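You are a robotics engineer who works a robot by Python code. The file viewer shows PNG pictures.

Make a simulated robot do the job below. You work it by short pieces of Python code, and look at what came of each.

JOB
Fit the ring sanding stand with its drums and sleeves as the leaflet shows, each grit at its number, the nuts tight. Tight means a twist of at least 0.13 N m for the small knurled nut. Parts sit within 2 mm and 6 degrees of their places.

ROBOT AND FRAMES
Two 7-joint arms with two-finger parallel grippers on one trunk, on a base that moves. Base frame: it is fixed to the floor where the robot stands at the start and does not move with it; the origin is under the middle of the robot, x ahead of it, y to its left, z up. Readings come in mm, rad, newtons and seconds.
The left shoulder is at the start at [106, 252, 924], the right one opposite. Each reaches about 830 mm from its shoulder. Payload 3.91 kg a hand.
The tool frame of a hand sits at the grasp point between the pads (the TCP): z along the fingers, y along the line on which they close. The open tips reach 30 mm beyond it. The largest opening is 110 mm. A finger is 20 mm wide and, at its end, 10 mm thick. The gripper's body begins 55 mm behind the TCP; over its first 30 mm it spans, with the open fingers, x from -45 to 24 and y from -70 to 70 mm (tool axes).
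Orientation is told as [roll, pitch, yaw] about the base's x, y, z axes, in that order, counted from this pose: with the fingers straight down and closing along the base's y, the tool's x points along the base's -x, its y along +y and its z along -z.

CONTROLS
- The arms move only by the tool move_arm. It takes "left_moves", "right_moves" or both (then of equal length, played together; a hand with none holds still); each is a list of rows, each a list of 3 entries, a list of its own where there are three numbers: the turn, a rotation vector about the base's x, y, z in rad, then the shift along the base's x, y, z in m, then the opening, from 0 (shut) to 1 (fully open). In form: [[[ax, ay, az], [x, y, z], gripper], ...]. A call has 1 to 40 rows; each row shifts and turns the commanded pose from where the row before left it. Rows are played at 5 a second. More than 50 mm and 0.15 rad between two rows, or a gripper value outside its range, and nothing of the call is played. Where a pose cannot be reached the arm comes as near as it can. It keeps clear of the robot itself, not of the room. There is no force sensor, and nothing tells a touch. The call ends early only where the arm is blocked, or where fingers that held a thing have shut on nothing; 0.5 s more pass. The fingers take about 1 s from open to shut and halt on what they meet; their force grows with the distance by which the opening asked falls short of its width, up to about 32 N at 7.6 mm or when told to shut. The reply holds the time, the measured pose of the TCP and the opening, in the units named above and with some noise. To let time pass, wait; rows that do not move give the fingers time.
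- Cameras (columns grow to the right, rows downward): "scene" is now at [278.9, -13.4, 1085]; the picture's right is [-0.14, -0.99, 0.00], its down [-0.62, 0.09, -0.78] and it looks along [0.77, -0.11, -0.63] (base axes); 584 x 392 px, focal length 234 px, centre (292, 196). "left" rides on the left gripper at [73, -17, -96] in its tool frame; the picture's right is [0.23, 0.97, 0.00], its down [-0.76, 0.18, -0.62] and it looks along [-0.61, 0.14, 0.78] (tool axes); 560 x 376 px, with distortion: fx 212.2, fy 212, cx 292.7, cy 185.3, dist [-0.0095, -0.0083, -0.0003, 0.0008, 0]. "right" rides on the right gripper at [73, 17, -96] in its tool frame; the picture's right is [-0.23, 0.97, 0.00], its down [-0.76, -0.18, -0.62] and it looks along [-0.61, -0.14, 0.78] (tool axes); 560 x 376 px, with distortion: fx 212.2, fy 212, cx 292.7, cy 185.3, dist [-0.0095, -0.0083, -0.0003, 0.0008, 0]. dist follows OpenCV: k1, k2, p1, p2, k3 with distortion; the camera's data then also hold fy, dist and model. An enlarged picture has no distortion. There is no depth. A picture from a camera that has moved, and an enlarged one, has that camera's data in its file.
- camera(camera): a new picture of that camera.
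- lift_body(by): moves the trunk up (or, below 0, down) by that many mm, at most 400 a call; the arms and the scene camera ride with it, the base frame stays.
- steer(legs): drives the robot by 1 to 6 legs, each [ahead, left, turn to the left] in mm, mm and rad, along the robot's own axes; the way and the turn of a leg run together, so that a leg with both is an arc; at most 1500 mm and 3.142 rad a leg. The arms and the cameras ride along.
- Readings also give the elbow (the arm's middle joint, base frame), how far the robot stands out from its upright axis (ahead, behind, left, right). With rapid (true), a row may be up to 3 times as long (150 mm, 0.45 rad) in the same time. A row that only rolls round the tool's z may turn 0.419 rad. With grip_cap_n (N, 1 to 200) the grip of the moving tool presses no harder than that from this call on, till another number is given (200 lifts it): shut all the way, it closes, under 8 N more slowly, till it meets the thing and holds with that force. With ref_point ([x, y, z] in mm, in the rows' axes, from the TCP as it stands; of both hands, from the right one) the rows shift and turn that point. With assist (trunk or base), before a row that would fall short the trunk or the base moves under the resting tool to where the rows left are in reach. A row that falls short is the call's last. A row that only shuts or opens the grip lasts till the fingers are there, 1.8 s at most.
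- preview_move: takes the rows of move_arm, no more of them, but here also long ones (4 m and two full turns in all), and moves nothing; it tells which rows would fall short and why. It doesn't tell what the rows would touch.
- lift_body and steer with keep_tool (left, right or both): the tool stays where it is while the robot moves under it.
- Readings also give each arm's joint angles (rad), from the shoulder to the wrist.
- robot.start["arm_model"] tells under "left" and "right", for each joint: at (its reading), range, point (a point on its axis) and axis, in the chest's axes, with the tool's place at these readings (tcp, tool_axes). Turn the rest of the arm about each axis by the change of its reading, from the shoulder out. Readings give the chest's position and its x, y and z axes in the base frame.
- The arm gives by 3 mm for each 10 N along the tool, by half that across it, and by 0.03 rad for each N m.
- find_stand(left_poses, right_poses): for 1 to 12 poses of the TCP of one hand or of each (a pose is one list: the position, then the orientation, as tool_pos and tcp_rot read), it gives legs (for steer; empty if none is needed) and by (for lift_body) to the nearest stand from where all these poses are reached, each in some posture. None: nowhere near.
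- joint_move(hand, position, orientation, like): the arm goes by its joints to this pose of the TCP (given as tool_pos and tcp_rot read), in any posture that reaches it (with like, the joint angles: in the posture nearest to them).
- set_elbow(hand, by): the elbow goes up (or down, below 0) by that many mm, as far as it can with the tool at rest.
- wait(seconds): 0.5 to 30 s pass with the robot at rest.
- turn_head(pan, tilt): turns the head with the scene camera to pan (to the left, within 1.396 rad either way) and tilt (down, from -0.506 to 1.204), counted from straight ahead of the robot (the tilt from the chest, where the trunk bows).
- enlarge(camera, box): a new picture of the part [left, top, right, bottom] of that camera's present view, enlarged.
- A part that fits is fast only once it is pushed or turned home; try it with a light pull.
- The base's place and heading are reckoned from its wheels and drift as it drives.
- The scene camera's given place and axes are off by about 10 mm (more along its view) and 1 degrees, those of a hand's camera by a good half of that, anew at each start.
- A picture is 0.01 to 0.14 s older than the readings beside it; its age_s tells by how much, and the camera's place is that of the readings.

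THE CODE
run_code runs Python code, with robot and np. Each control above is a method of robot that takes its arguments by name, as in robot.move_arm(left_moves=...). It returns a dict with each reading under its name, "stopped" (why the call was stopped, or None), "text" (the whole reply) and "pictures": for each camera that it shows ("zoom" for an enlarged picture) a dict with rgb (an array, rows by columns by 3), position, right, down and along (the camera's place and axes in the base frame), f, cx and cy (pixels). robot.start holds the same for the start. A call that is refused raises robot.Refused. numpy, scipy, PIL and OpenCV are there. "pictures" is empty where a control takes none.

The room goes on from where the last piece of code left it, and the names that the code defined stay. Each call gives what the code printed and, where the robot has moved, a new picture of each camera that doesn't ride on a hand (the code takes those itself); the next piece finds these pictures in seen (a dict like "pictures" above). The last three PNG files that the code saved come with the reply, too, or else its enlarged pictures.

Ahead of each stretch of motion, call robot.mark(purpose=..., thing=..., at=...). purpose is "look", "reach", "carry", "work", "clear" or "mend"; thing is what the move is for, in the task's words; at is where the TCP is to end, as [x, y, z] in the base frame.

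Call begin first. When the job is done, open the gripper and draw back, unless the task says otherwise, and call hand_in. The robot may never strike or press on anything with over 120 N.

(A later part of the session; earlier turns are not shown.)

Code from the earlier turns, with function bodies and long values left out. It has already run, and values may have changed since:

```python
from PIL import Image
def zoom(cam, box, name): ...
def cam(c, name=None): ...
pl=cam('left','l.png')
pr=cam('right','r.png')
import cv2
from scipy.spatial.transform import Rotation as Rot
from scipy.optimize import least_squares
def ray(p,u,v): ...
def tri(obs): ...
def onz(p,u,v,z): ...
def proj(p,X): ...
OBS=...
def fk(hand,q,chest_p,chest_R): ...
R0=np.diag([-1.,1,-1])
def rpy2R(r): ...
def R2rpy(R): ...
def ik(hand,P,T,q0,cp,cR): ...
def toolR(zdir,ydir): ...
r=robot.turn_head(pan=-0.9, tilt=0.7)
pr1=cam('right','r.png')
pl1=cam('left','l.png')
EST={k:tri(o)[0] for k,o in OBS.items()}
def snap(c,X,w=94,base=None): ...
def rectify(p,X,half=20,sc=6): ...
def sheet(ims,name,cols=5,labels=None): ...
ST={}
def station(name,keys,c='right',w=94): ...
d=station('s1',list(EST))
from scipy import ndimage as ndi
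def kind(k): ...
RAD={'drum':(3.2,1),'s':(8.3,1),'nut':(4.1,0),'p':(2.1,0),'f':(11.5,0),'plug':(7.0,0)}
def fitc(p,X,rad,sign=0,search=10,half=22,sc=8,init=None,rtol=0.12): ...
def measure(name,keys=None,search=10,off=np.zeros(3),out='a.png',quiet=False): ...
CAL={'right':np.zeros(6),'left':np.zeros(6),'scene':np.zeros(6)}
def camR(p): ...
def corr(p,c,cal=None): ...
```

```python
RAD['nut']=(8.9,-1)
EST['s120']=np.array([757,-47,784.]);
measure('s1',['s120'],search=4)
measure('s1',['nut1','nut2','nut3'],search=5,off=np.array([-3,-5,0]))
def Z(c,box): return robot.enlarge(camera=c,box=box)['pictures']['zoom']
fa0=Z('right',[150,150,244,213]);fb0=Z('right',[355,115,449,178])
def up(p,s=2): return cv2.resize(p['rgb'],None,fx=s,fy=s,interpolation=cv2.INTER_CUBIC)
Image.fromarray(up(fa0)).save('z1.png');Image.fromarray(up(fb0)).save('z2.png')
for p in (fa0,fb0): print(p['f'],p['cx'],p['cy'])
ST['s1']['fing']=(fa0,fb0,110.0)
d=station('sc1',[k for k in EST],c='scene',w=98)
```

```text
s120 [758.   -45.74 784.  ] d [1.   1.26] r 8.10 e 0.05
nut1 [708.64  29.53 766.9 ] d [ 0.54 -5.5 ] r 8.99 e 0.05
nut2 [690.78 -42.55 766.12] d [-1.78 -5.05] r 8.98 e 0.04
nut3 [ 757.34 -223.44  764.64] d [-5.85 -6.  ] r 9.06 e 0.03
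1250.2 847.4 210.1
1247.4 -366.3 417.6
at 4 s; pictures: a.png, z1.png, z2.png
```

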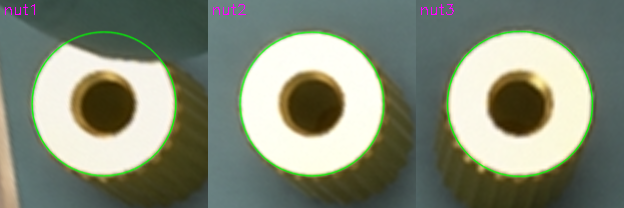

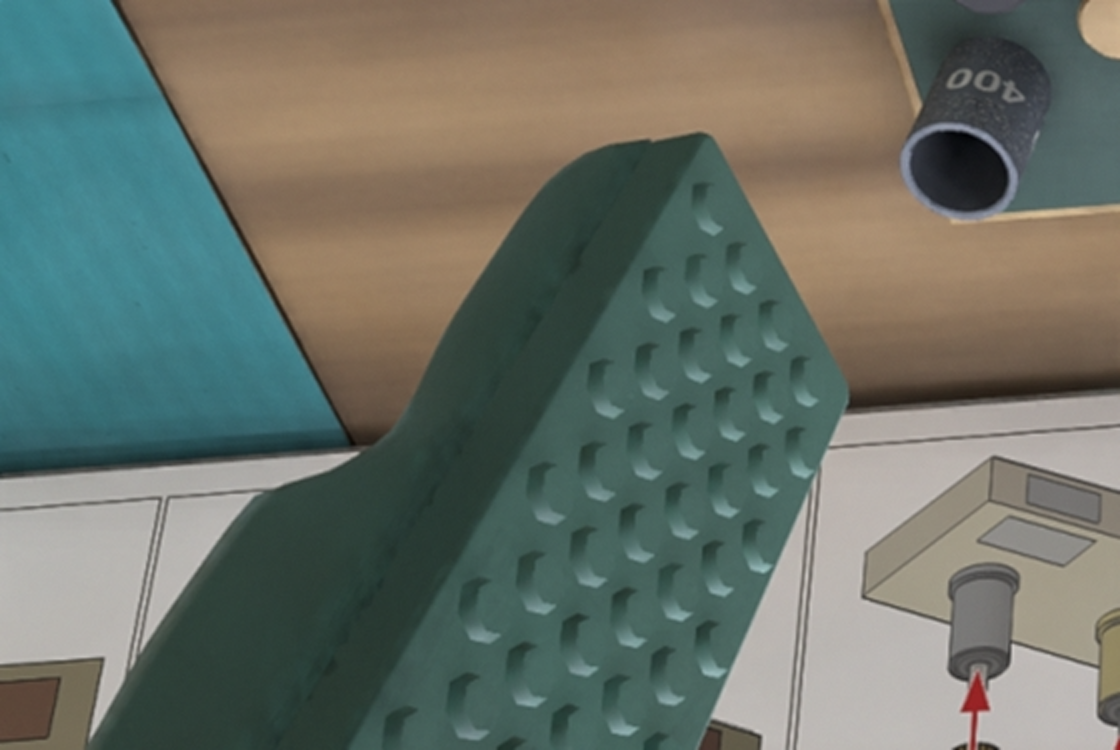

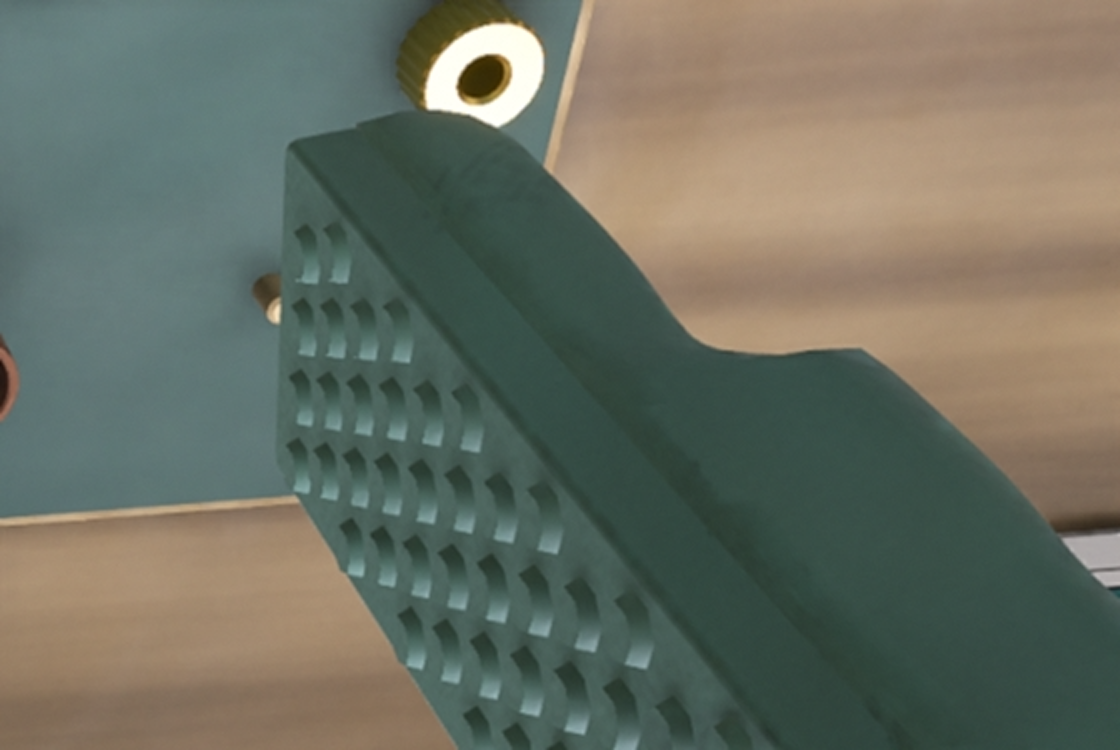

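```python
CT={'right':(np.array([73,17,-96.]),None)}
rr_=r
def camtool(p,rd,h='right'):
    T=rpy2R(rd[h+'_tcp_rot']);return T.T@(p['position']-rd[h+'_tool_pos']),T.T@camR(p)
np.set_printoptions(precision=4)
a=camtool(pr1,r);b=camtool(pr,robot.start);print(a,b)
np.set_printoptions(precision=2)
ct=(a[0]+b[0])/2;cM=Rot.from_matrix([a[1],b[1]]).mean().as_matrix()
def intool(p,cal=None):
    q=dict(p);q['position']=ct;q['right'],q['down'],q['along']=cM.T;return corr(q,'right',cal)
FO=[]
for p,uv,X in [(fa0,(709,131),(10,-55,30)),(fa0,(851,398),(-10,-55,30)),(fb0,(287,143),(10,55,30)),(fb0,(276,466),(-10,55,30))]:
    u,v=(np.array(uv)+.5)/2-.5;o,d=ray(intool(p),u,v);print(X,o+d*(X[1]-o[1])/d[1])
    FO.append((np.array(X,float),np.array([(u-p['cx'])/p['f'],(v-p['cy'])/p['f']])))
S={'r':r}
GR={'right':1.0,'left':1.0}
def pose(h='right'): return np.array(S['r'][h+'_tool_pos']),rpy2R(S['r'][h+'_tcp_rot'])
def show(h='right'):
    r=S['r'];print('t',r['t'],r[h+'_tool_pos'],r[h+'_tcp_rot'],'w',r[h+'_gripper_width'],'q',r[h+'_joint angles'],'stopped',r['stopped'])
def play(rows,h='right',**kw):
    rows=[[list(map(float,a)),list(map(float,b)),float(g)] for a,b,g in rows]
    r=robot.move_arm(**{h+'_moves':rows},**kw);S['r']=r;GR[h]=rows[-1][2];return r
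def seg(P0,T0,P1,T1,g0,g1,step=35,rstep=0.12,n=None):
    rv=Rot.from_matrix(T1@T0.T).as_rotvec();dP=np.array(P1,float)-P0
    n=n or max(1,int(np.ceil(max(np.linalg.norm(dP)/step,np.linalg.norm(rv)/rstep))))
    return [[rv/n,dP/n/1000,g0+(g1-g0)*(i+1)/n] for i in range(n)]
def go(way,h='right',dry=False,**kw):
    # way: list of (pos, yaw or matrix, opening mm or None, step)
    P,T=pose(h);g=GR[h];rows=[]
    for P1,y,w,st in way:
        T1=T if y is None else rpy2R([0,0,y]) if np.isscalar(y) else y
        g1=g if w is None else w/110
        rows+=seg(P,T,P1,T1,g,g1,st);P,T,g=np.array(P1,float),T1,g1
    if dry:
        print(robot.preview_move(**{h+'_moves':[[list(map(float,a)),list(map(float,b)),float(g)] for a,b,g in rows]})['text']);return
    r=play(rows,h,**kw);show(h);return r
YAW=0.15
robot.mark(purpose='reach',thing='drum',at=[684,-173,799])
r=go([([684,-173,900],YAW,40,30)]);print(r['text'])
d=station('s2',list(EST))
Image.fromarray(d['base']['rgb']).save('r.png')
```

```text
(array([ 72.9184,  18.9409, -97.1   ]), array([[-0.2262, -0.7611, -0.608 ],
       [ 0.9741, -0.1774, -0.1403],
       [-0.001 , -0.624 ,  0.7815]])) (array([ 74.0837,  16.3741, -95.7   ]), array([[-0.2265, -0.7615, -0.6073],
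       [ 0.974 , -0.1775, -0.1408],
       [-0.0006, -0.6234,  0.7819]]))
(10, -55, 30) [ 11.52 -55.    26.69]
(-10, -55, 30) [ -7.92 -55.    25.91]
(10, 55, 30) [13.97 55.   19.86]
(-10, 55, 30) [-4.89 55.   20.42]
t 5.9 [683.2, -173.3, 900.3] [0.0, -0.001, 0.149] w 40.4 q [0.293, 2.201, 0.539, 1.841, 2.138, -1.47, 0.672] stopped None
t: 5.9
left_tool_pos: [622.7, 341.4, 1043.8]
left_tcp_rot: [0.0, 0.0, 0.288]
left_gripper_width: 110.2
left_joint angles: [2.806, 0.33, -1.487, 1.121, 1.95, -2.011, 0.899]
left_elbow: [381.6, 474.4, 1095.2]
right_tool_pos: [683.2, -173.3, 900.3]
right_tcp_rot: [0.0, -0.001, 0.149]
right_gripper_width: 40.4
right_joint angles: [0.293, 2.201, 0.539, 1.841, 2.138, -1.47, 0.672]
right_elbow: [455.6, -380.9, 1106.9]
right joints allow a turn about the tool's z of: [2.618, -3.84]
trunk travel left (down, up): [-185.0, 330.0]
robot x, y, heading: [110.2, 51.1, 0.287]
stands out: [627.0, 324.0, 403.0, 592.0]
chest position: [196.0, 75.8, 937.3]
chest axes: [[0.7362, 0.2168, -0.6411], [-0.2826, 0.9592, -0.0001], [0.6149, 0.1812, 0.7675]]
head pan, tilt: [-0.901, 0.702]
at 6 s; pictures: scene, r.png
```

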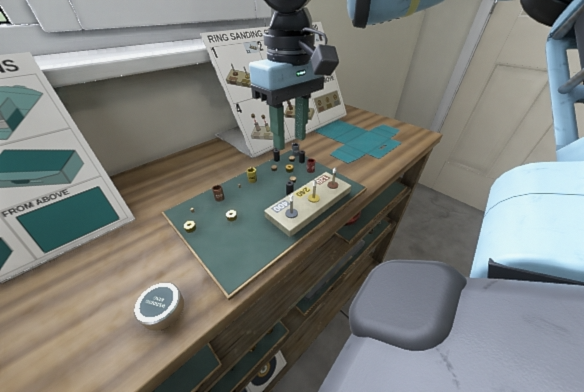

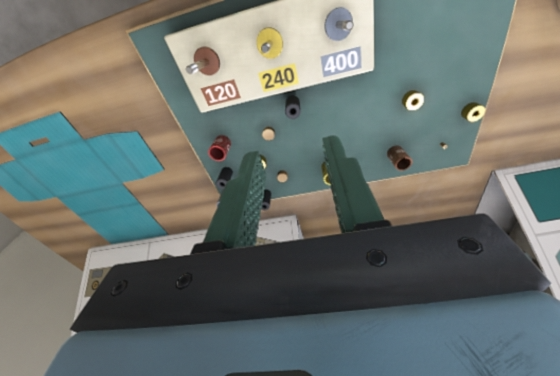

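```python
np.set_printoptions(precision=3)
print(camtool(d['base'],S['r'])[0])
pl2=cam('left')
print('left',camtool(pl,robot.start,'left')[0],camtool(pl1,rr_,'left')[0],camtool(pl2,S['r'],'left')[0],pl1['position'],pl2['position'])
ct=np.array([73,17,-96.])
def toolfromcam(p):
    T=camR(p)@cM.T;return p['position']-T@ct,T
for p,rd in ((pr,robot.start),(pr1,rr_),(d['base'],S['r'])):
    P,T=toolfromcam(p);F=fk('right',rd['right_joint angles'],np.array(rd['chest position']),np.array(rd['chest axes']).T)
    print(P,R2rpy(T),'|',rd['right_tool_pos'],rd['right_tcp_rot'],'|',F[0],R2rpy(F[1]))
for k,o in ST['s1']['obs'].items():
    p=ST['s1']['z'][k];EST[k]=onz(p,o[0]*p['f']+p['cx'],o[1]*p['f']+p['cy'],EST[k][2])
np.set_printoptions(precision=2)
measure('s2',['drumC','s60','nut2','nut1','p120','p240','p400','f120','f240','f400','plugA','plugC','s120'],search=5)
fa1=Z('right',[205,140,299,203]);fb1=Z('right',[295,125,389,188])
Image.fromarray(up(fa1)).save('z1.png');Image.fromarray(up(fb1)).save('z2.png')
```

```text
[ 72.757  17.206 -96.073]
left [ 71.088 -15.876 -95.687] [ 71.007 -15.781 -95.5  ] [ 71.131 -15.849 -95.4  ] [ 559.2  306.  1139.1] [ 559.   306.  1139.2]
[ 452.578 -358.254 1046.575] [-0.     0.     0.001] | [453.7, -357.6, 1046.9] [0.0, 0.0, 0.001] | [ 453.308 -357.774 1045.02 ] [ 0.    -0.001 -0.   ]
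[ 644.56  -163.978 1047.325] [ 0.    -0.     0.286] | [645.0, -165.9, 1046.2] [0.0, 0.0, 0.286] | [ 645.429 -164.813 1046.72 ] [ 0.    -0.001  0.286]
[ 683.21  -173.066  900.218] [0.    0.001 0.149] | [683.2, -173.3, 900.3] [0.0, -0.001, 0.149] | [ 684.29  -173.447  901.188] [-0.     0.001  0.149]
drumC [ 682.36 -172.65  784.81] d [-1.82  0.43] r 3.13 e 0.00
s60 [ 725.14 -264.11  781.77] d [-1.63  0.59] r 8.23 e 0.02
nut2 [688.94 -43.13 766.12] d [-1.82 -0.59] r 8.84 e 0.02
nut1 [706.4   28.01 766.9 ] d [-2.22 -1.53] r 8.78 e 0.04
p120 [ 633.73 -247.72  816.77] d [-1.1   0.82] r 2.38 e 0.07
p240 [ 624.77 -188.37  818.  ] d [-1.    0.41] r 2.38 e 0.07
p400 [ 615.62 -129.05  817.84] d [-1.3   0.16] r 2.01 e 0.01
f120 [ 633.66 -247.85  775.69] d [-1.08  0.19] r 11.53 e 0.02
f240 [ 624.85 -188.39  775.24] d [-1.41  0.54] r 11.52 e 0.02
f400 [ 615.95 -129.26  775.79] d [-1.21 -0.04] r 11.63 e 0.05
plugA [ 780.87 -195.05  761.17] d [-1.81  0.31] r 7.30 e 0.02
plugC [ 716.52 -204.56  760.39] d [-1.57  0.45] r 7.29 e 0.02
s120 [755.33 -46.37 784.  ] d [-2.65 -0.65] r 8.10 e 0.02
at 6 s; pictures: a.png, z1.png, z2.png
```

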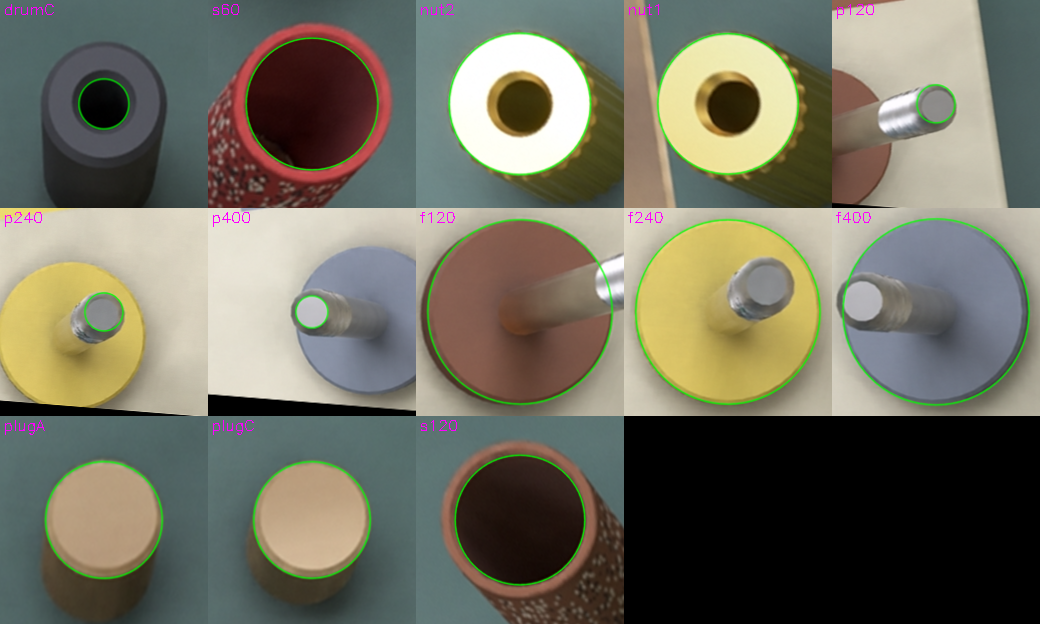

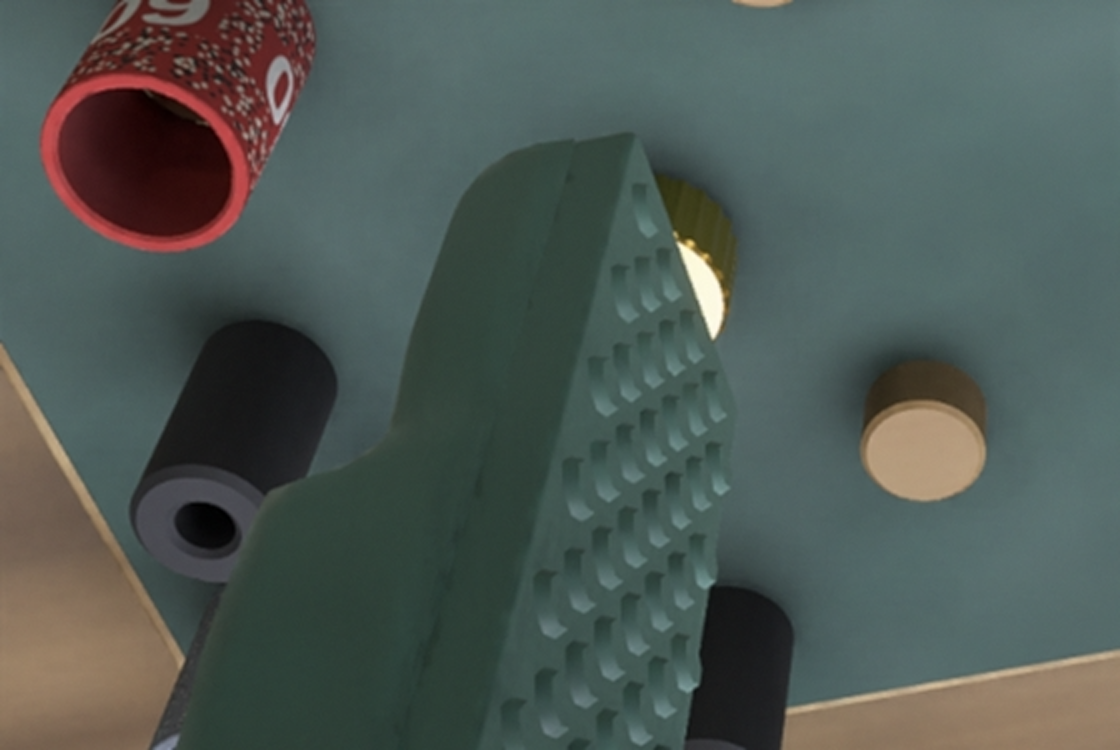

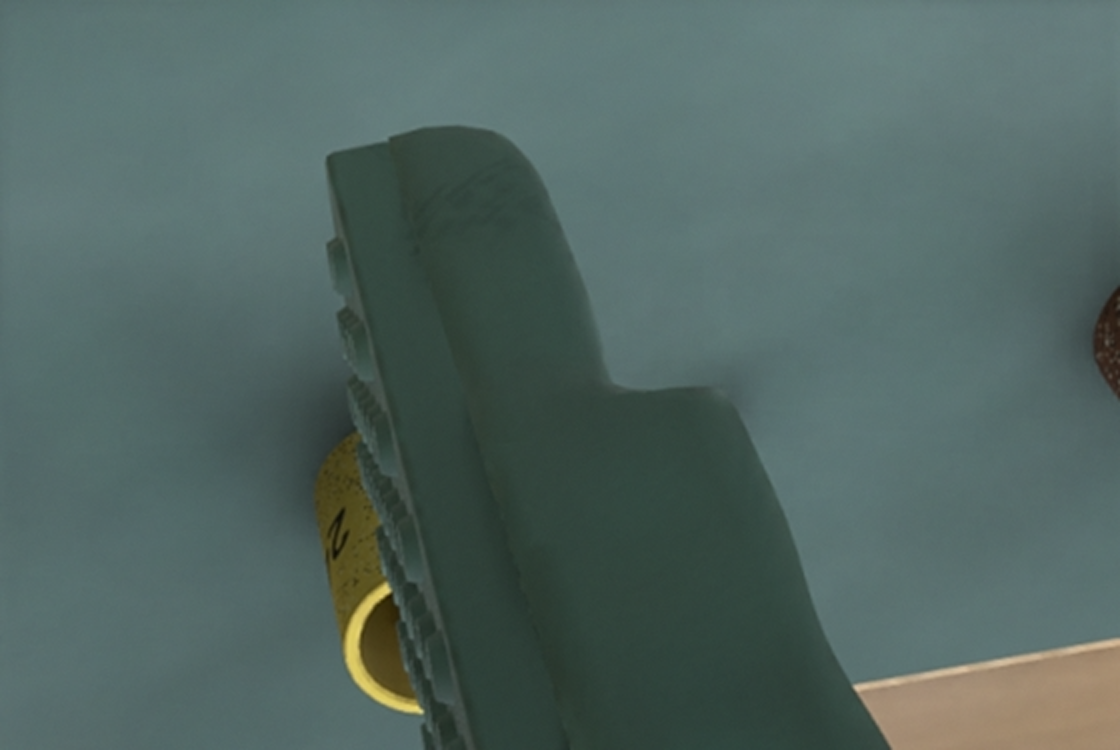

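```python
RAD['p']=(2.0,-1)
def measure(name,keys=None,search=10,off=np.zeros(3),out='a.png',quiet=False,rad=None):
    d=ST[name];d.setdefault('obs',{});ims=[];ks=[]
    for k in (keys or d['z']):
        if kind(k) not in RAD or k not in d['z']: continue
        p=corr(d['z'][k],d['cam']);ra,sg=rad or RAD[kind(k)]
        P,rr,e,ov=fitc(p,EST[k]+off,ra,sg,search,rtol=0.04)
        u,v=proj(p,P);d['obs'][k]=np.array([(u-p['cx'])/p['f'],(v-p['cy'])/p['f']])
        if not quiet: print(k,P,'d',(P-EST[k])[:2],'r %.2f e %.2f'%(rr,e))
        ims.append(ov);ks.append(k)
    sheet(ims,out,min(5,len(ims)),ks)
measure('s2',['p120','p240','p400'],search=3)
FO=[(np.array([sx,sy,110.]),o) for (sx,sy),(X,o) in zip([(1,-1),(-1,-1),(1,1),(-1,1)],FO)]
for p,uv,X in [(fa1,(634,131),(1,-1,40.2)),(fa1,(737,402),(-1,-1,40.2)),(fb1,(326,155),(1,1,40.2))]:
    u,v=(np.array(uv)+.5)/2-.5
    FO.append((np.array(X,float),np.array([(u-p['cx'])/p['f'],(v-p['cy'])/p['f']])))
CMD={'right':[np.array([684,-173,900.]),rpy2R([0,0,YAW])]}
ST['s1'].update(rd=rr_,cmd=(np.array(rr_['right_tool_pos']),rpy2R(rr_['right_tcp_rot'])))
ST['s2'].update(rd=S['r'],cmd=tuple(CMD['right']))
SIG={'drum':.08,'s':.1,'nut':.12,'p':.06,'f':.25,'plug':.25}
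def ba(names,verbose=True):
    keys=sorted({k for n in names for k in ST[n]['obs']});kinds=sorted({kind(k) for k in keys})
    base=[toolfromcam(ST[n]['base']) for n in names]
    x0=np.r_[CAL['right'],[10,0.8],np.zeros(3),np.zeros(6*len(names)),np.concatenate([EST[k] for k in keys])]
    def un(x):
        return x[:6],x[6:8],x[8:11],x[11:11+6*len(names)].reshape(-1,6),dict(zip(keys,x[11+6*len(names):].reshape(-1,3)))
    def f(x,rep=False):
        cal,fg,off,sp,pts=un(x);res=[cal[:3]/4,cal[3:]/0.012,[(fg[0]-10)/.5,(fg[1]-.8)/.6],off/1.]
        c=ct+cM@cal[:3];M=cM@Rot.from_rotvec(cal[3:]).as_matrix()
        for (sx,sy,w),o in FO:
            X=M.T@(np.array([sx*fg[0],sy*(w/2+fg[1]),30])-c);e=(X[:2]/X[2]-o)*X[2];res.append(e/0.2)
            if rep: print('fing',sx,sy,w,e)
        for n,(P,T),s in zip(names,base,sp):
            P=P+s[:3];T=Rot.from_rotvec(s[3:]).as_matrix()@T;d=ST[n]
            res+=[s[:3]/.8,s[3:]/.0008,(P-d['rd']['right_tool_pos'])/.8,(P-d['cmd'][0]-off)/d.get('sc',.5)]
            d['pose']=(P,T)
            if rep: print(n,P,'-cmd',P-d['cmd'][0],'rot',s[3:]*1000)
            es={}
            for k,o in d['obs'].items():
                X=M.T@(T.T@(pts[k]-P)-c);e=(X[:2]/X[2]-o)*X[2];res.append(e/SIG[kind(k)]);es[k]=round(float(np.linalg.norm(e)),2)
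            if rep: print('   ',es)
        for kd in kinds:
            z=np.array([pts[k][2] for k in keys if kind(k)==kd and '_' not in k]);res.append((z-z.mean())/.15)
        for g in ('120','240','400'): res.append((pts['p'+g]-pts['f'+g])[:2]/.1)
        res.append([(np.linalg.norm(pts['p120']-pts['p400'])-120)/.3]);res.append((pts['p120']+pts['p400']-2*pts['p240'])/.1)
        for k in keys: res.append((pts[k]-EST[k])/30)
        return np.concatenate(res)
    s=least_squares(f,x0,loss='soft_l1',f_scale=2,x_scale='jac');f(s.x,verbose)
    cal,fg,off,sp,pts=un(s.x);sd=np.sqrt(np.diag(np.linalg.inv(s.jac.T@s.jac)))
    CAL['right']=cal.copy();EST.update({k:v.copy() for k,v in pts.items()});S['off']=off
    print('cal',cal[:3],np.degrees(cal[3:]),'sd',sd[:3],np.degrees(sd[3:6]),'fg',fg,'off',off)
    if verbose:
        for k in keys: print(k,pts[k])
ba(['s1','s2'])
```

```text
p120 [ 633.38 -247.94  816.77] d [-1.45  0.61] r 1.97 e 0.02
p240 [ 624.39 -188.18  818.  ] d [-1.37  0.59] r 2.00 e 0.03
p400 [ 615.62 -129.05  817.84] d [-1.3   0.16] r 2.01 e 0.00
fing 1.0 -1.0 110.0 [-0.04  0.01]
fing -1.0 -1.0 110.0 [-0.04 -0.28]
fing 1.0 1.0 110.0 [-0.02 -0.04]
fing -1.0 1.0 110.0 [-0.02 -0.08]
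fing 1.0 -1.0 40.2 [ 0.09 -0.01]
fing -1.0 -1.0 40.2 [0.02 0.61]
fing 1.0 1.0 40.2 [ 0.   -0.01]
s1 [ 644.68 -164.85 1046.47] -cmd [-0.32  1.05  0.27] rot [-0.12  0.1   0.31]
    {'drumA': 0.0, 'drumB': 0.0, 'drumC': 0.02, 's400': 0.0, 's60': 0.02, 's240': 0.0, 'nut3': 0.0, 'nut2': 0.03, 'nut1': 0.03, 'p120': 0.0, 'p240': 0.05, 'p400': 0.01, 'f120': 0.37, 'f240': 0.08, 'f400': 0.18, 'plugA': 0.08, 'plugC': 0.04, 's120': 0.05, 'plugB': 0.0}
s2 [ 683.43 -173.34  900.43] -cmd [-0.57 -0.34  0.43] rot [ 0.15 -0.08 -0.25]
    {'drumC': 0.02, 's60': 0.02, 'nut2': 0.03, 'nut1': 0.03, 'p120': 0.02, 'p240': 0.01, 'p400': 0.02, 'f120': 0.21, 'f240': 0.09, 'f400': 0.04, 'plugA': 0.08, 'plugC': 0.04, 's120': 0.05}
cal [-1.69 -0.03  2.95] [ 0.46  0.63 -0.38] sd [0.37 0.35 0.61] [0.13 0.13 0.09] fg [9.75 1.1 ] off [-0.39  0.29  0.31]
drumA [ 813.82 -221.85  778.15]
drumB [ 770.74 -269.93  778.15]
drumC [ 684.07 -172.83  778.15]
f120 [ 634.75 -248.49  772.51]
f240 [ 625.28 -189.25  772.52]
f400 [ 615.73 -129.91  772.52]
nut1 [705.55  30.9  761.98]
nut2 [688.29 -41.97 761.98]
nut3 [ 755.76 -221.86  761.98]
p120 [ 634.76 -248.51  814.77]
p240 [ 625.25 -189.26  814.8 ]
p400 [ 615.74 -129.94  814.83]
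plugA [ 780.11 -193.66  759.29]
plugB [ 789.62 -252.75  759.29]
plugC [ 716.11 -203.89  759.29]
s120 [755.79 -44.32 779.11]
s240 [ 771.66 -129.77  779.12]
s400 [ 808.81 -277.76  779.12]
s60 [ 726.05 -263.34  779.13]
at 6 s; pictures: a.png
```

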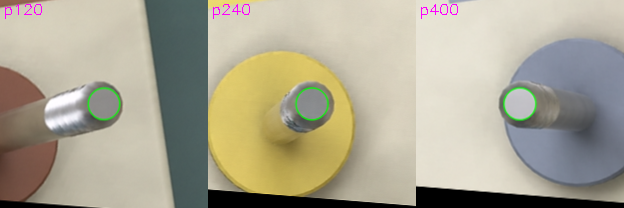

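```python
def pose(h='right'): return CMD[h][0].copy(),CMD[h][1].copy()
def play(rows,h='right',**kw):
    rows=[[list(map(float,a)),list(map(float,b)),float(np.clip(g,0,1))] for a,b,g in rows]
    r=robot.move_arm(**{h+'_moves':rows},**kw);S['r']=r;GR[h]=rows[-1][2]
    for a,b,g in rows: CMD[h]=[CMD[h][0]+1000*np.array(b),Rot.from_rotvec(a).as_matrix()@CMD[h][1]]
    if r['stopped']: print('STOPPED',r['text'])
    return r
def st(name,keys,meas=True,search=3,out='a.png',w=94):
    d=station(name,keys,w=w);d.update(rd=S['r'],cmd=pose())
    if meas: measure(name,search=search,out=out)
    return d
def aim(X,z): return np.array([X[0],X[1],z])-S['off']
go([(aim(EST['drumC'],825),None,None,28),(aim(EST['drumC'],795),None,None,15)])
d=st('s3',['drumC','nut2','s60','s120','nut1'],w=110)
Image.fromarray(up(d['base'])).save('r.png')
```

```text
t 7.4 [684.6, -174.1, 794.9] [0.002, 0.001, 0.15] w 40.4 q [0.136, 2.154, 0.456, 1.958, 1.974, -1.236, 0.745] stopped None
drumC [ 681.71 -173.4   778.15] d [-2.36 -0.56] r 3.02 e 0.17
nut2 [689.62 -41.44 761.98] d [1.34 0.52] r 8.95 e 0.02
s60 [ 727.47 -264.19  779.13] d [ 1.42 -0.86] r 8.22 e 0.04
s120 [758.31 -43.64 779.11] d [2.52 0.68] r 7.96 e 0.20
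at 8 s; pictures: scene, a.png, r.png
```

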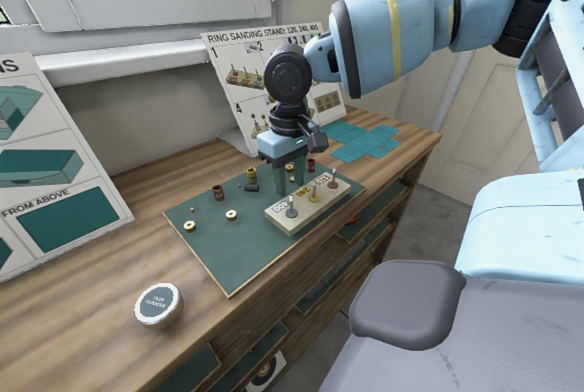

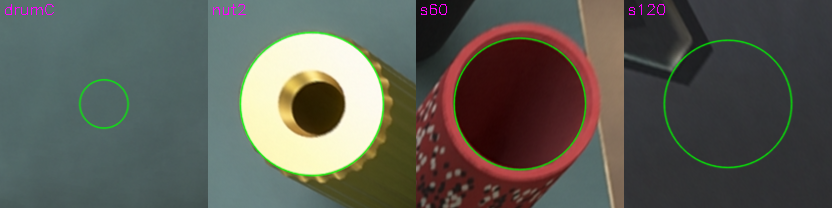

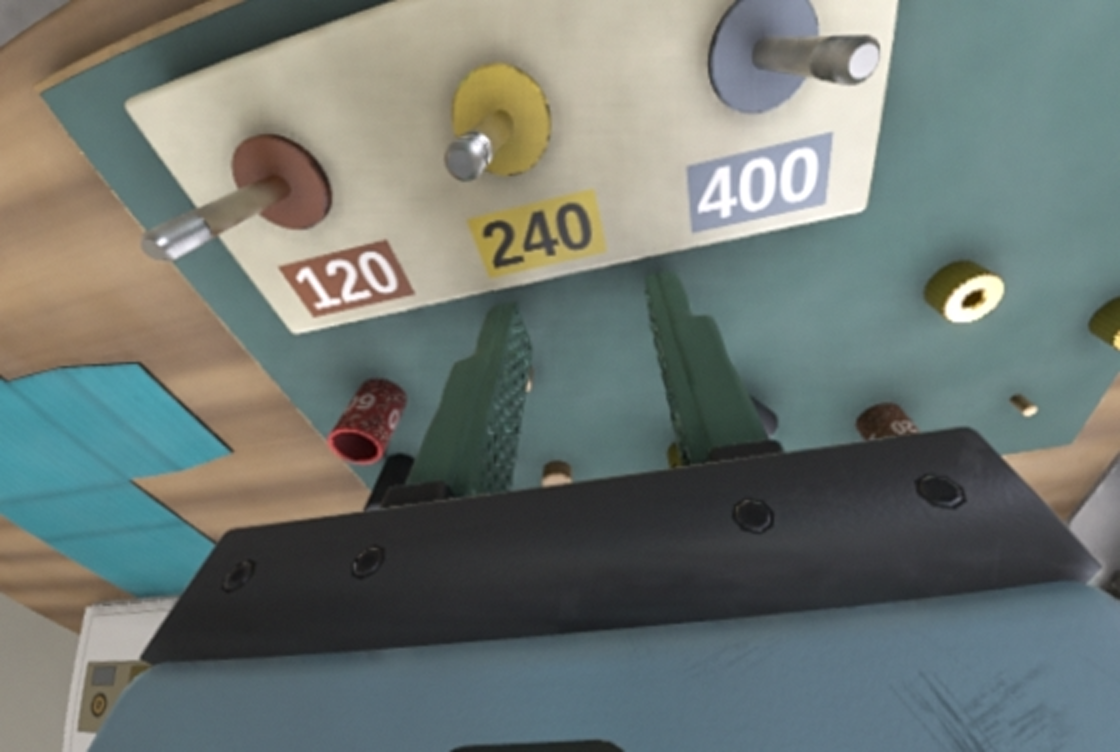

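```python
zs=zoom('scene',[205,140,335,227],'z1.png')
zs2=zoom('scene',[205,155,303,221],'z2.png')
zoom('right',[320,170,460,264],'z3.png')
print(S['r']['text'])
```

```text
t: 7.4
left_tool_pos: [622.7, 341.3, 1043.8]
left_tcp_rot: [0.0, 0.0, 0.288]
left_gripper_width: 110.2
left_joint angles: [2.806, 0.33, -1.487, 1.121, 1.95, -2.011, 0.899]
left_elbow: [381.6, 474.4, 1095.2]
right_tool_pos: [684.6, -174.1, 794.9]
right_tcp_rot: [0.002, 0.001, 0.15]
right_gripper_width: 40.4
right_joint angles: [0.136, 2.154, 0.456, 1.958, 1.974, -1.236, 0.745]
right_elbow: [477.1, -384.2, 1074.5]
right joints allow a turn about the tool's z of: [2.443, -3.84]
trunk travel left (down, up): [-185.0, 330.0]
robot x, y, heading: [110.2, 51.1, 0.287]
stands out: [627.0, 324.0, 403.0, 603.0]
chest position: [196.1, 75.8, 937.3]
chest axes: [[0.7362, 0.2169, -0.6411], [-0.2826, 0.9592, 0.0], [0.615, 0.1812, 0.7674]]
head pan, tilt: [-0.901, 0.702]
at 8 s; pictures: z1.png, z2.png, z3.png
```

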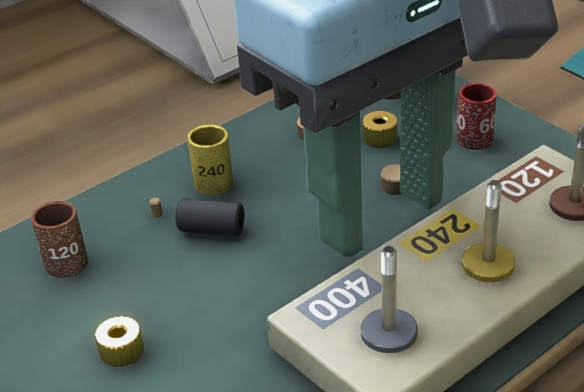

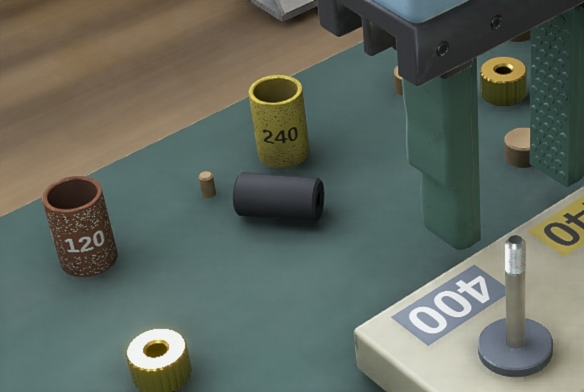

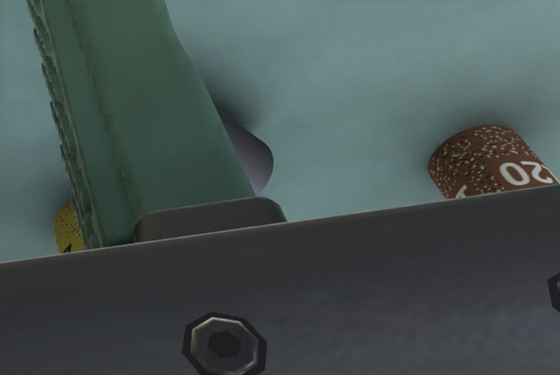

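```python
for k in ('drumC','s120'): ST['s3']['obs'].pop(k)
d=ST['s3']
for k in ('p240','p400','f240','f120','p120'): d['z'][k]=snap('right',EST[k],120,d['base'])
measure('s3',['p240','p400','f240','f120','p120'],search=3,out='b.png')
robot.mark(purpose='reach',thing='drum',at=[771,-270,795])
go([([688,-177,830],None,None,20),([705,-196,848],None,None,25),(aim(EST['drumB'],848),None,36,28)])
d=st('s4',['drumB','s60','nut3','plugC','nut2','p120','f120','f240','s240'])
Image.fromarray(up(d['base'])).save('r.png')
```

```text
p240 [ 624.36 -186.29  814.8 ] d [-0.89  2.97] r 1.93 e 0.09
p400 [ 616.64 -129.7   814.83] d [0.9  0.24] r 2.01 e 0.02
f240 [ 626.25 -189.7   772.52] d [ 0.97 -0.45] r 11.67 e 0.02
f120 [ 635.86 -249.76  772.51] d [ 1.11 -1.27] r 11.65 e 0.02
p120 [ 633.48 -245.48  814.77] d [-1.28  3.03] r 1.79 e 0.16
t 9.6 [772.0, -268.5, 848.7] [0.006, 0.002, 0.151] w 37.2 q [0.084, 2.149, 0.49, 1.475, 2.063, -1.431, 0.314] stopped None
drumB [ 771.88 -269.91  778.15] d [1.14 0.01] r 3.23 e 0.00
s60 [ 727.16 -263.57  779.13] d [ 1.11 -0.23] r 8.26 e 0.00
nut3 [ 757.07 -221.96  761.98] d [ 1.31 -0.09] r 8.92 e 0.02
plugC [ 717.52 -204.34  759.29] d [ 1.41 -0.45] r 7.23 e 0.00
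s240 [ 772.81 -129.16  779.12] d [1.14 0.61] r 8.26 e 0.02
at 10 s; pictures: scene, b.png, a.png, r.png
```

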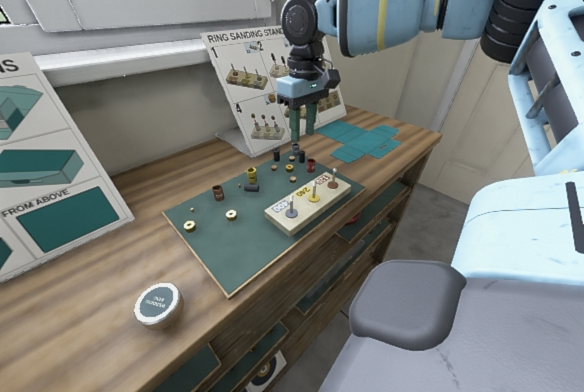

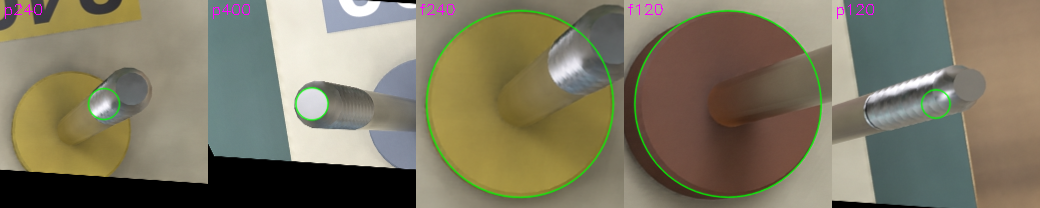

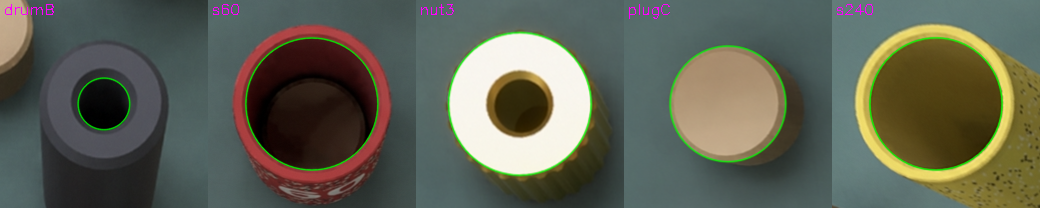

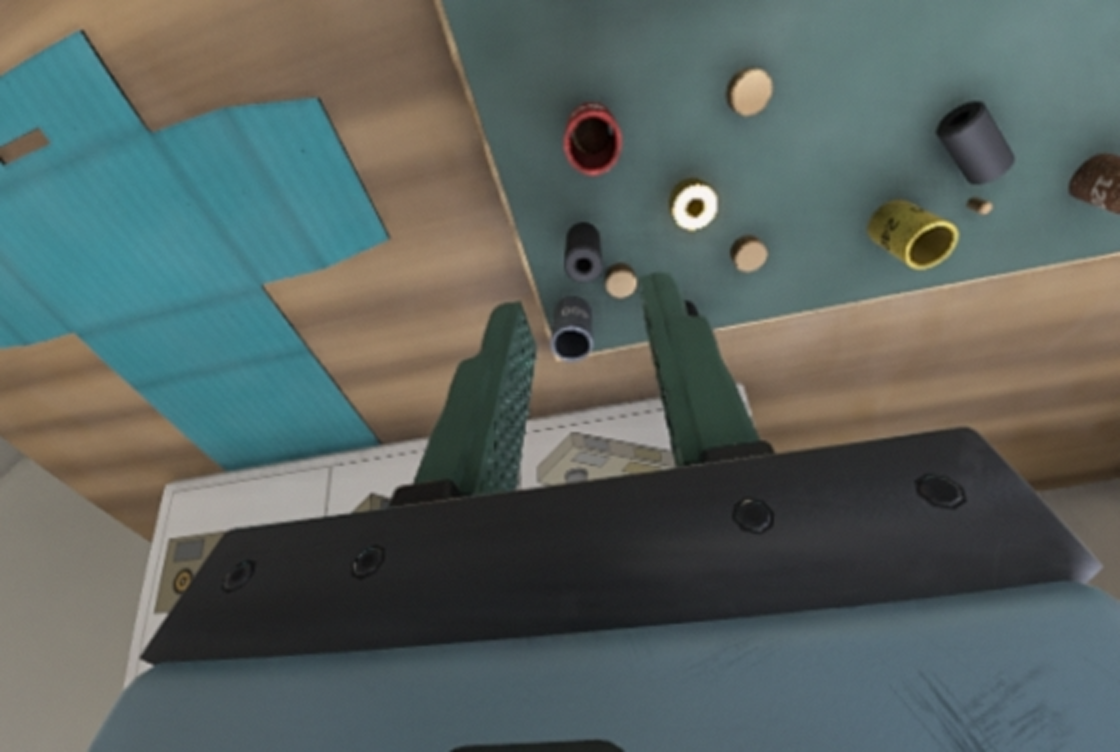

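```python
for k in ('p240','p120'): ST['s3']['obs'].pop(k)
for k in ('s400','plugA','plugB'): d['z'][k]=snap('right',EST[k],94,d['base'])
measure('s4',['s400','plugA','plugB'],search=3)
NAMES=['s1','s2','s3','s4'];ba(NAMES)
print(R2rpy(ST['s4']['pose'][1])*1000)
ly4=snap('right',[745,-105,758],94);Image.fromarray(up(ly4)).save('z1.png')
Image.fromarray(up(d['z']['drumB'])).save('z2.png')
```

```text
s400 [ 810.43 -278.19  779.12] d [ 1.62 -0.43] r 8.22 e 0.02
plugA [ 781.69 -194.08  759.29] d [ 1.58 -0.42] r 7.23 e 0.00
plugB [ 791.11 -253.33  759.29] d [ 1.49 -0.58] r 7.23 e 0.02
fing 1.0 -1.0 110.0 [-0.04 -0.01]
fing -1.0 -1.0 110.0 [-0.04 -0.31]
fing 1.0 1.0 110.0 [-0.01 -0.02]
fing -1.0 1.0 110.0 [-0.01 -0.06]
fing 1.0 -1.0 40.2 [ 0.08 -0.02]
fing -1.0 -1.0 40.2 [0.02 0.59]
fing 1.0 1.0 40.2 [-0.01  0.01]
s1 [ 644.95 -164.8  1046.69] -cmd [-0.05  1.1   0.49] rot [-0.32  0.11  0.27]
    {'drumA': 0.0, 'drumB': 0.02, 'drumC': 0.03, 's400': 0.03, 's60': 0.04, 's240': 0.07, 'nut3': 0.06, 'nut2': 0.03, 'nut1': 0.04, 'p120': 0.01, 'p240': 0.05, 'p400': 0.02, 'f120': 0.43, 'f240': 0.06, 'f400': 0.15, 'plugA': 0.12, 'plugC': 0.1, 's120': 0.06, 'plugB': 0.01}
s2 [ 683.83 -173.44  900.86] -cmd [-0.17 -0.44  0.86] rot [ 0.13 -0.05 -0.27]
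    {'drumC': 0.04, 's60': 0.03, 'nut2': 0.03, 'nut1': 0.04, 'p120': 0.02, 'p240': 0.01, 'p400': 0.01, 'f120': 0.13, 'f240': 0.11, 'f400': 0.13, 'plugA': 0.12, 'plugC': 0.04, 's120': 0.06}
s3 [ 684.62 -173.33  794.25] -cmd [ 0.16 -0.21 -0.44] rot [-0.09 -0.2   0.31]
    {'nut2': 0.03, 's60': 0.04, 'p400': 0.02, 'f240': 0.05, 'f120': 0.15}
s4 [ 771.13 -269.33  848.65] -cmd [0.   0.89 0.96] rot [ 0.24  0.12 -0.18]
    {'drumB': 0.02, 's60': 0.06, 'nut3': 0.05, 'plugC': 0.05, 's240': 0.06, 's400': 0.03, 'plugA': 0.02, 'plugB': 0.01}
cal [-1.55 -0.2   2.97] [ 0.4   0.58 -0.41] sd [0.26 0.26 0.61] [0.09 0.09 0.08] fg [9.74 1.08] off [-0.02  0.3   0.48]
drumA [ 813.42 -221.87  780.01]
drumB [ 770.47 -269.75  780.02]
drumC [ 684.1  -173.    780.01]
f120 [ 635.19 -248.53  773.7 ]
f240 [ 625.73 -189.37  773.7 ]
f400 [ 616.2  -130.14  773.69]
nut1 [706.01  30.46 762.47]
nut2 [688.76 -42.29 762.48]
nut3 [ 756.35 -222.1   762.44]
p120 [ 635.19 -248.56  815.4 ]
p240 [ 625.7  -189.38  815.44]
p400 [ 616.21 -130.14  815.48]
plugA [ 781.37 -193.97  758.63]
plugB [ 790.83 -253.24  758.63]
plugC [ 717.13 -204.23  758.62]
s120 [756.19 -44.65 779.66]
s240 [ 772.01 -130.01  779.68]
s400 [ 809.35 -278.    779.65]
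s60 [ 726.55 -263.51  779.67]
[  4.4    3.02 148.6 ]
at 10 s; pictures: a.png, z1.png, z2.png
```

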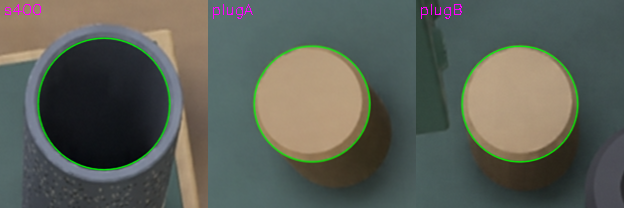

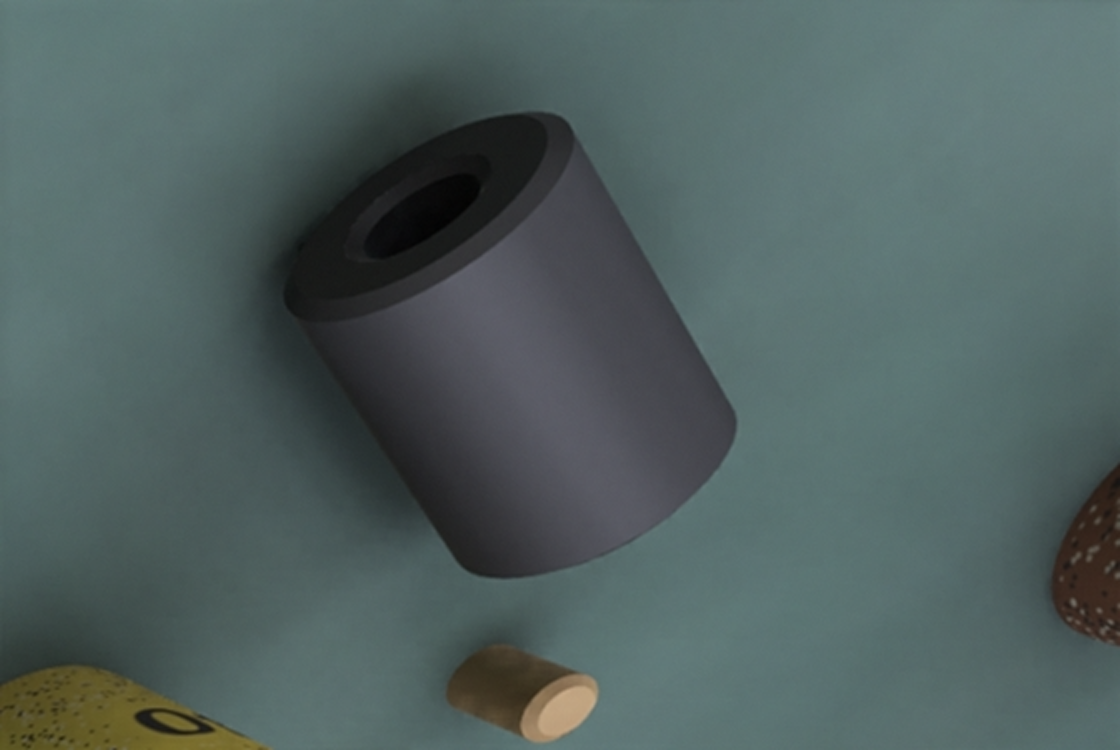

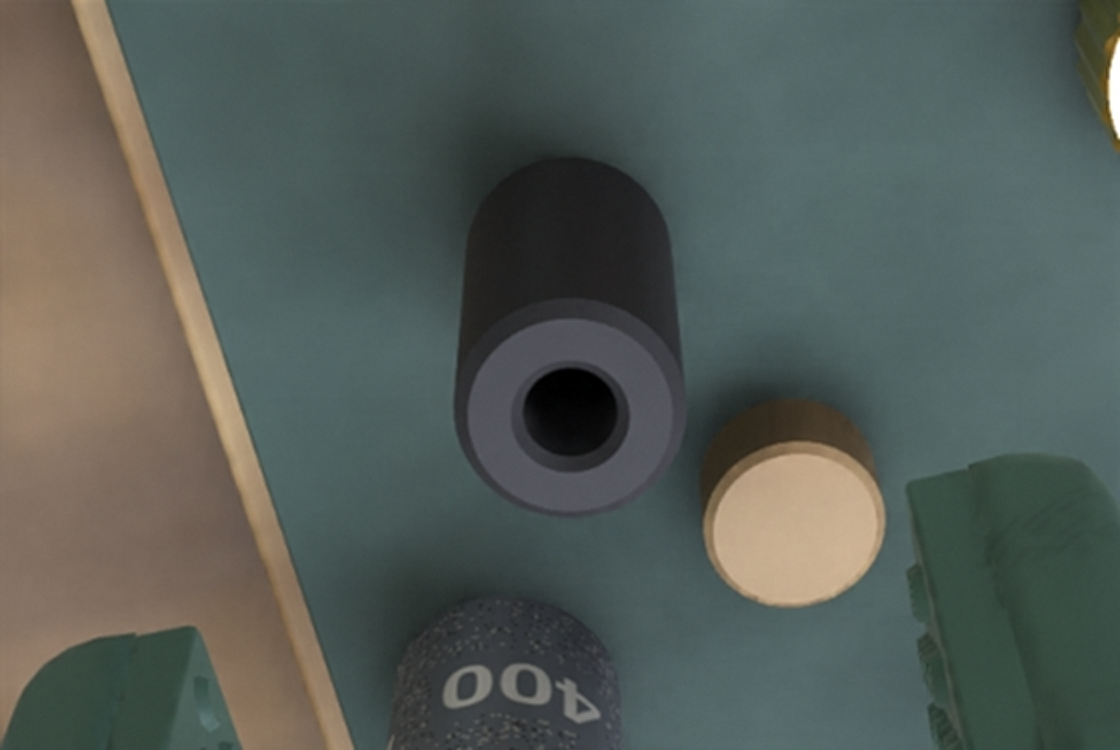

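```python
S['off']=np.array([0,0.3,0.2])
go([(aim(EST['drumB'],815),None,None,18),(aim(EST['drumB'],797),None,None,10)])
d=st('s5',['drumB','s60','nut3','plugC','s240','s400'])
Image.fromarray(up(d['base'])).save('r.png')
```

```text
t 10.7 [772.2, -268.6, 796.8] [0.005, 0.002, 0.149] w 37.2 q [0.005, 2.124, 0.471, 1.52, 2.021, -1.318, 0.34] stopped None
drumB [ 770.25 -269.94  780.02] d [-0.22 -0.2 ] r 3.21 e 0.00
s60 [ 726.36 -263.6   779.67] d [-0.19 -0.09] r 8.23 e 0.00
nut3 [ 756.22 -222.12  762.44] d [-0.13 -0.02] r 8.88 e 0.02
plugC [ 716.89 -204.26  758.62] d [-0.25 -0.03] r 7.23 e 0.00
s240 [ 771.77 -129.78  779.68] d [-0.23  0.23] r 8.23 e 0.02
s400 [ 809.3  -278.13  779.65] d [-0.04 -0.13] r 8.22 e 0.01
at 11 s; pictures: scene, a.png, r.png
```

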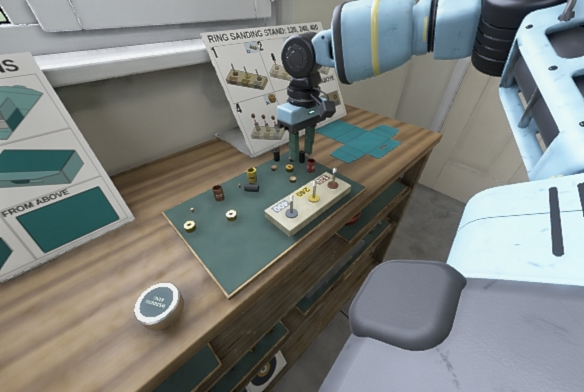

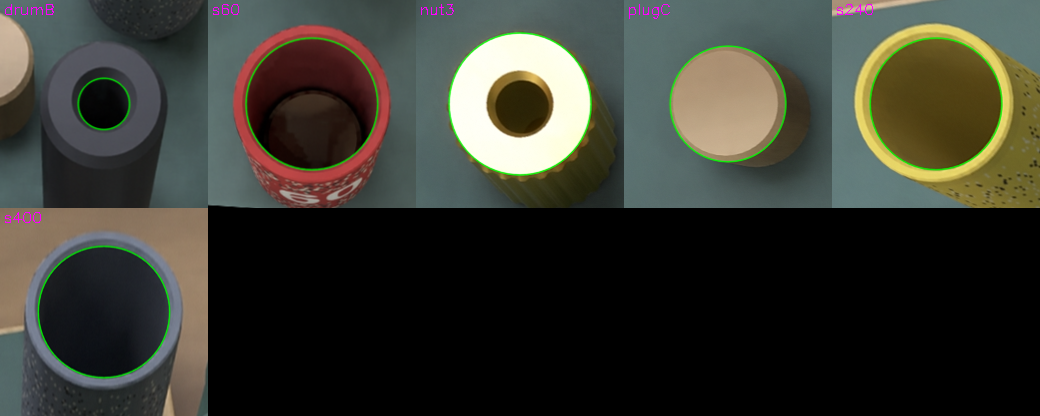

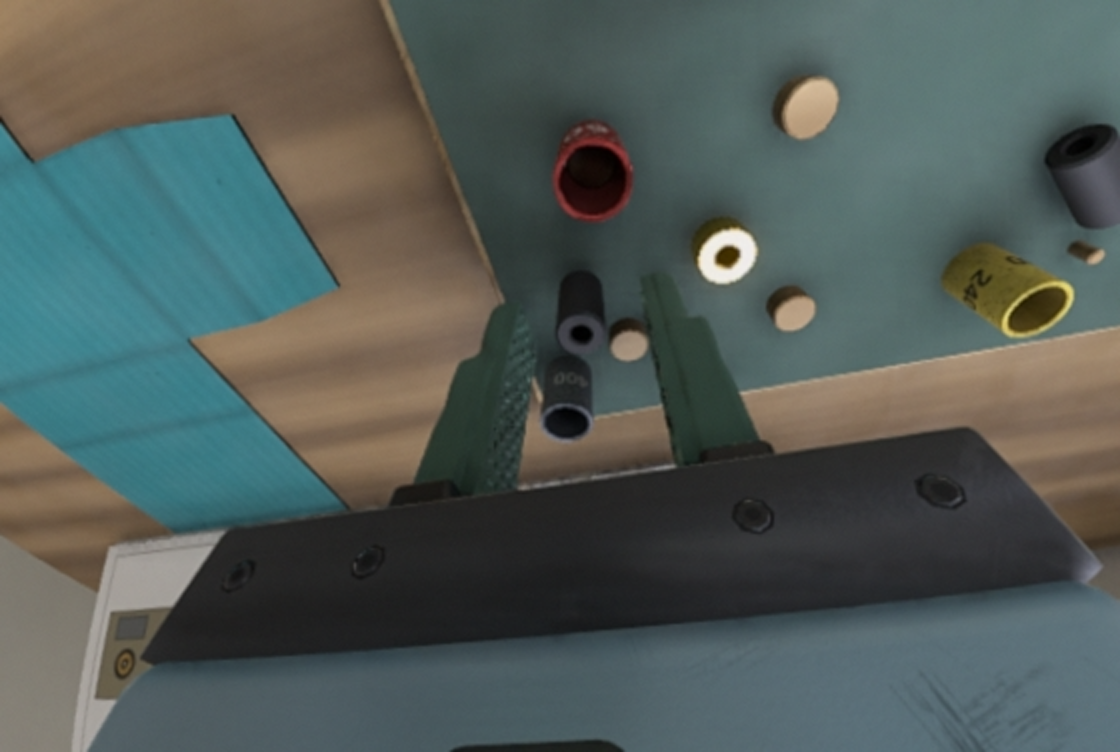

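```python
NAMES.append('s5');ba(NAMES,False)
P,T=ST['s5']['pose'];inh=T.T@(EST['drumB']-P);print(P,P-pose()[0],R2rpy(T)*1000,'drum in tool',inh,EST['drumB'],EST['p120'])
def grip(cap,h='right',w=0):
    r=play([[np.zeros(3),np.zeros(3),w/110]],h,grip_cap_n=cap);show(h)
# a frame riding with the tool: x ahead, y left, z up, origin at the TCP
def hframe(p):
    q=dict(p);q['position']=R0@ct;q['right'],q['down'],q['along']=(R0@cM).T;return corr(q,'right')
def held(kd,z,out='h.png',w=94,rad=None,xy=(0,0)):
    base=hframe(cam('right'));X=np.array([xy[0],xy[1],z]);p=hframe(snap('right',X+[0,0,-8],w,base))
    P,rr,e,ov=fitc(p,X,*(rad or RAD[kd]),3,rtol=.04);print('held',P,'r %.2f e %.2f'%(rr,e))
    im=up(p);im[:ov.shape[0],:ov.shape[1]]=ov;Image.fromarray(im).save(out);return P,p
h0,_=held('drum',-inh[2])
if np.abs(inh[:2]).max()<1.6:
    grip(12)
    h1,_=held('drum',-inh[2])
    robot.mark(purpose='carry',thing='drum',at=[635,-249,821])
    go([(pose()[0]+[0,0,20],None,None,10)])
    h2,hp=held('drum',-inh[2])
```

```text
cal [-1.35 -0.16  2.98] [ 0.41  0.5  -0.39] sd [0.23 0.25 0.61] [0.09 0.08 0.08] fg [9.74 1.08] off [0.18 0.55 0.38]
[ 771.58 -268.48  796.8 ] [ 1.11  1.57 -0.  ] [  2.23   0.8  148.44] drum in tool [ 1.24 -1.35 17.01] [ 770.53 -269.97  779.78] [ 635.16 -248.53  815.48]
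held [ -1.27  -1.4  -17.01] r 3.21 e 0.00
t 13.0 [771.0, -268.8, 796.9] [0.005, 0.002, 0.149] w 15.4 q [0.007, 2.124, 0.471, 1.52, 2.021, -1.319, 0.34] stopped None
held [ -1.18  -0.02 -17.01] r 3.19 e 0.00
t 13.9 [770.5, -269.4, 815.9] [0.005, 0.001, 0.151] w 15.4 q [0.04, 2.131, 0.478, 1.508, 2.033, -1.363, 0.333] stopped None
held [ -1.18  -0.02 -17.01] r 3.19 e 0.02
at 14 s; pictures: scene, h.png
```

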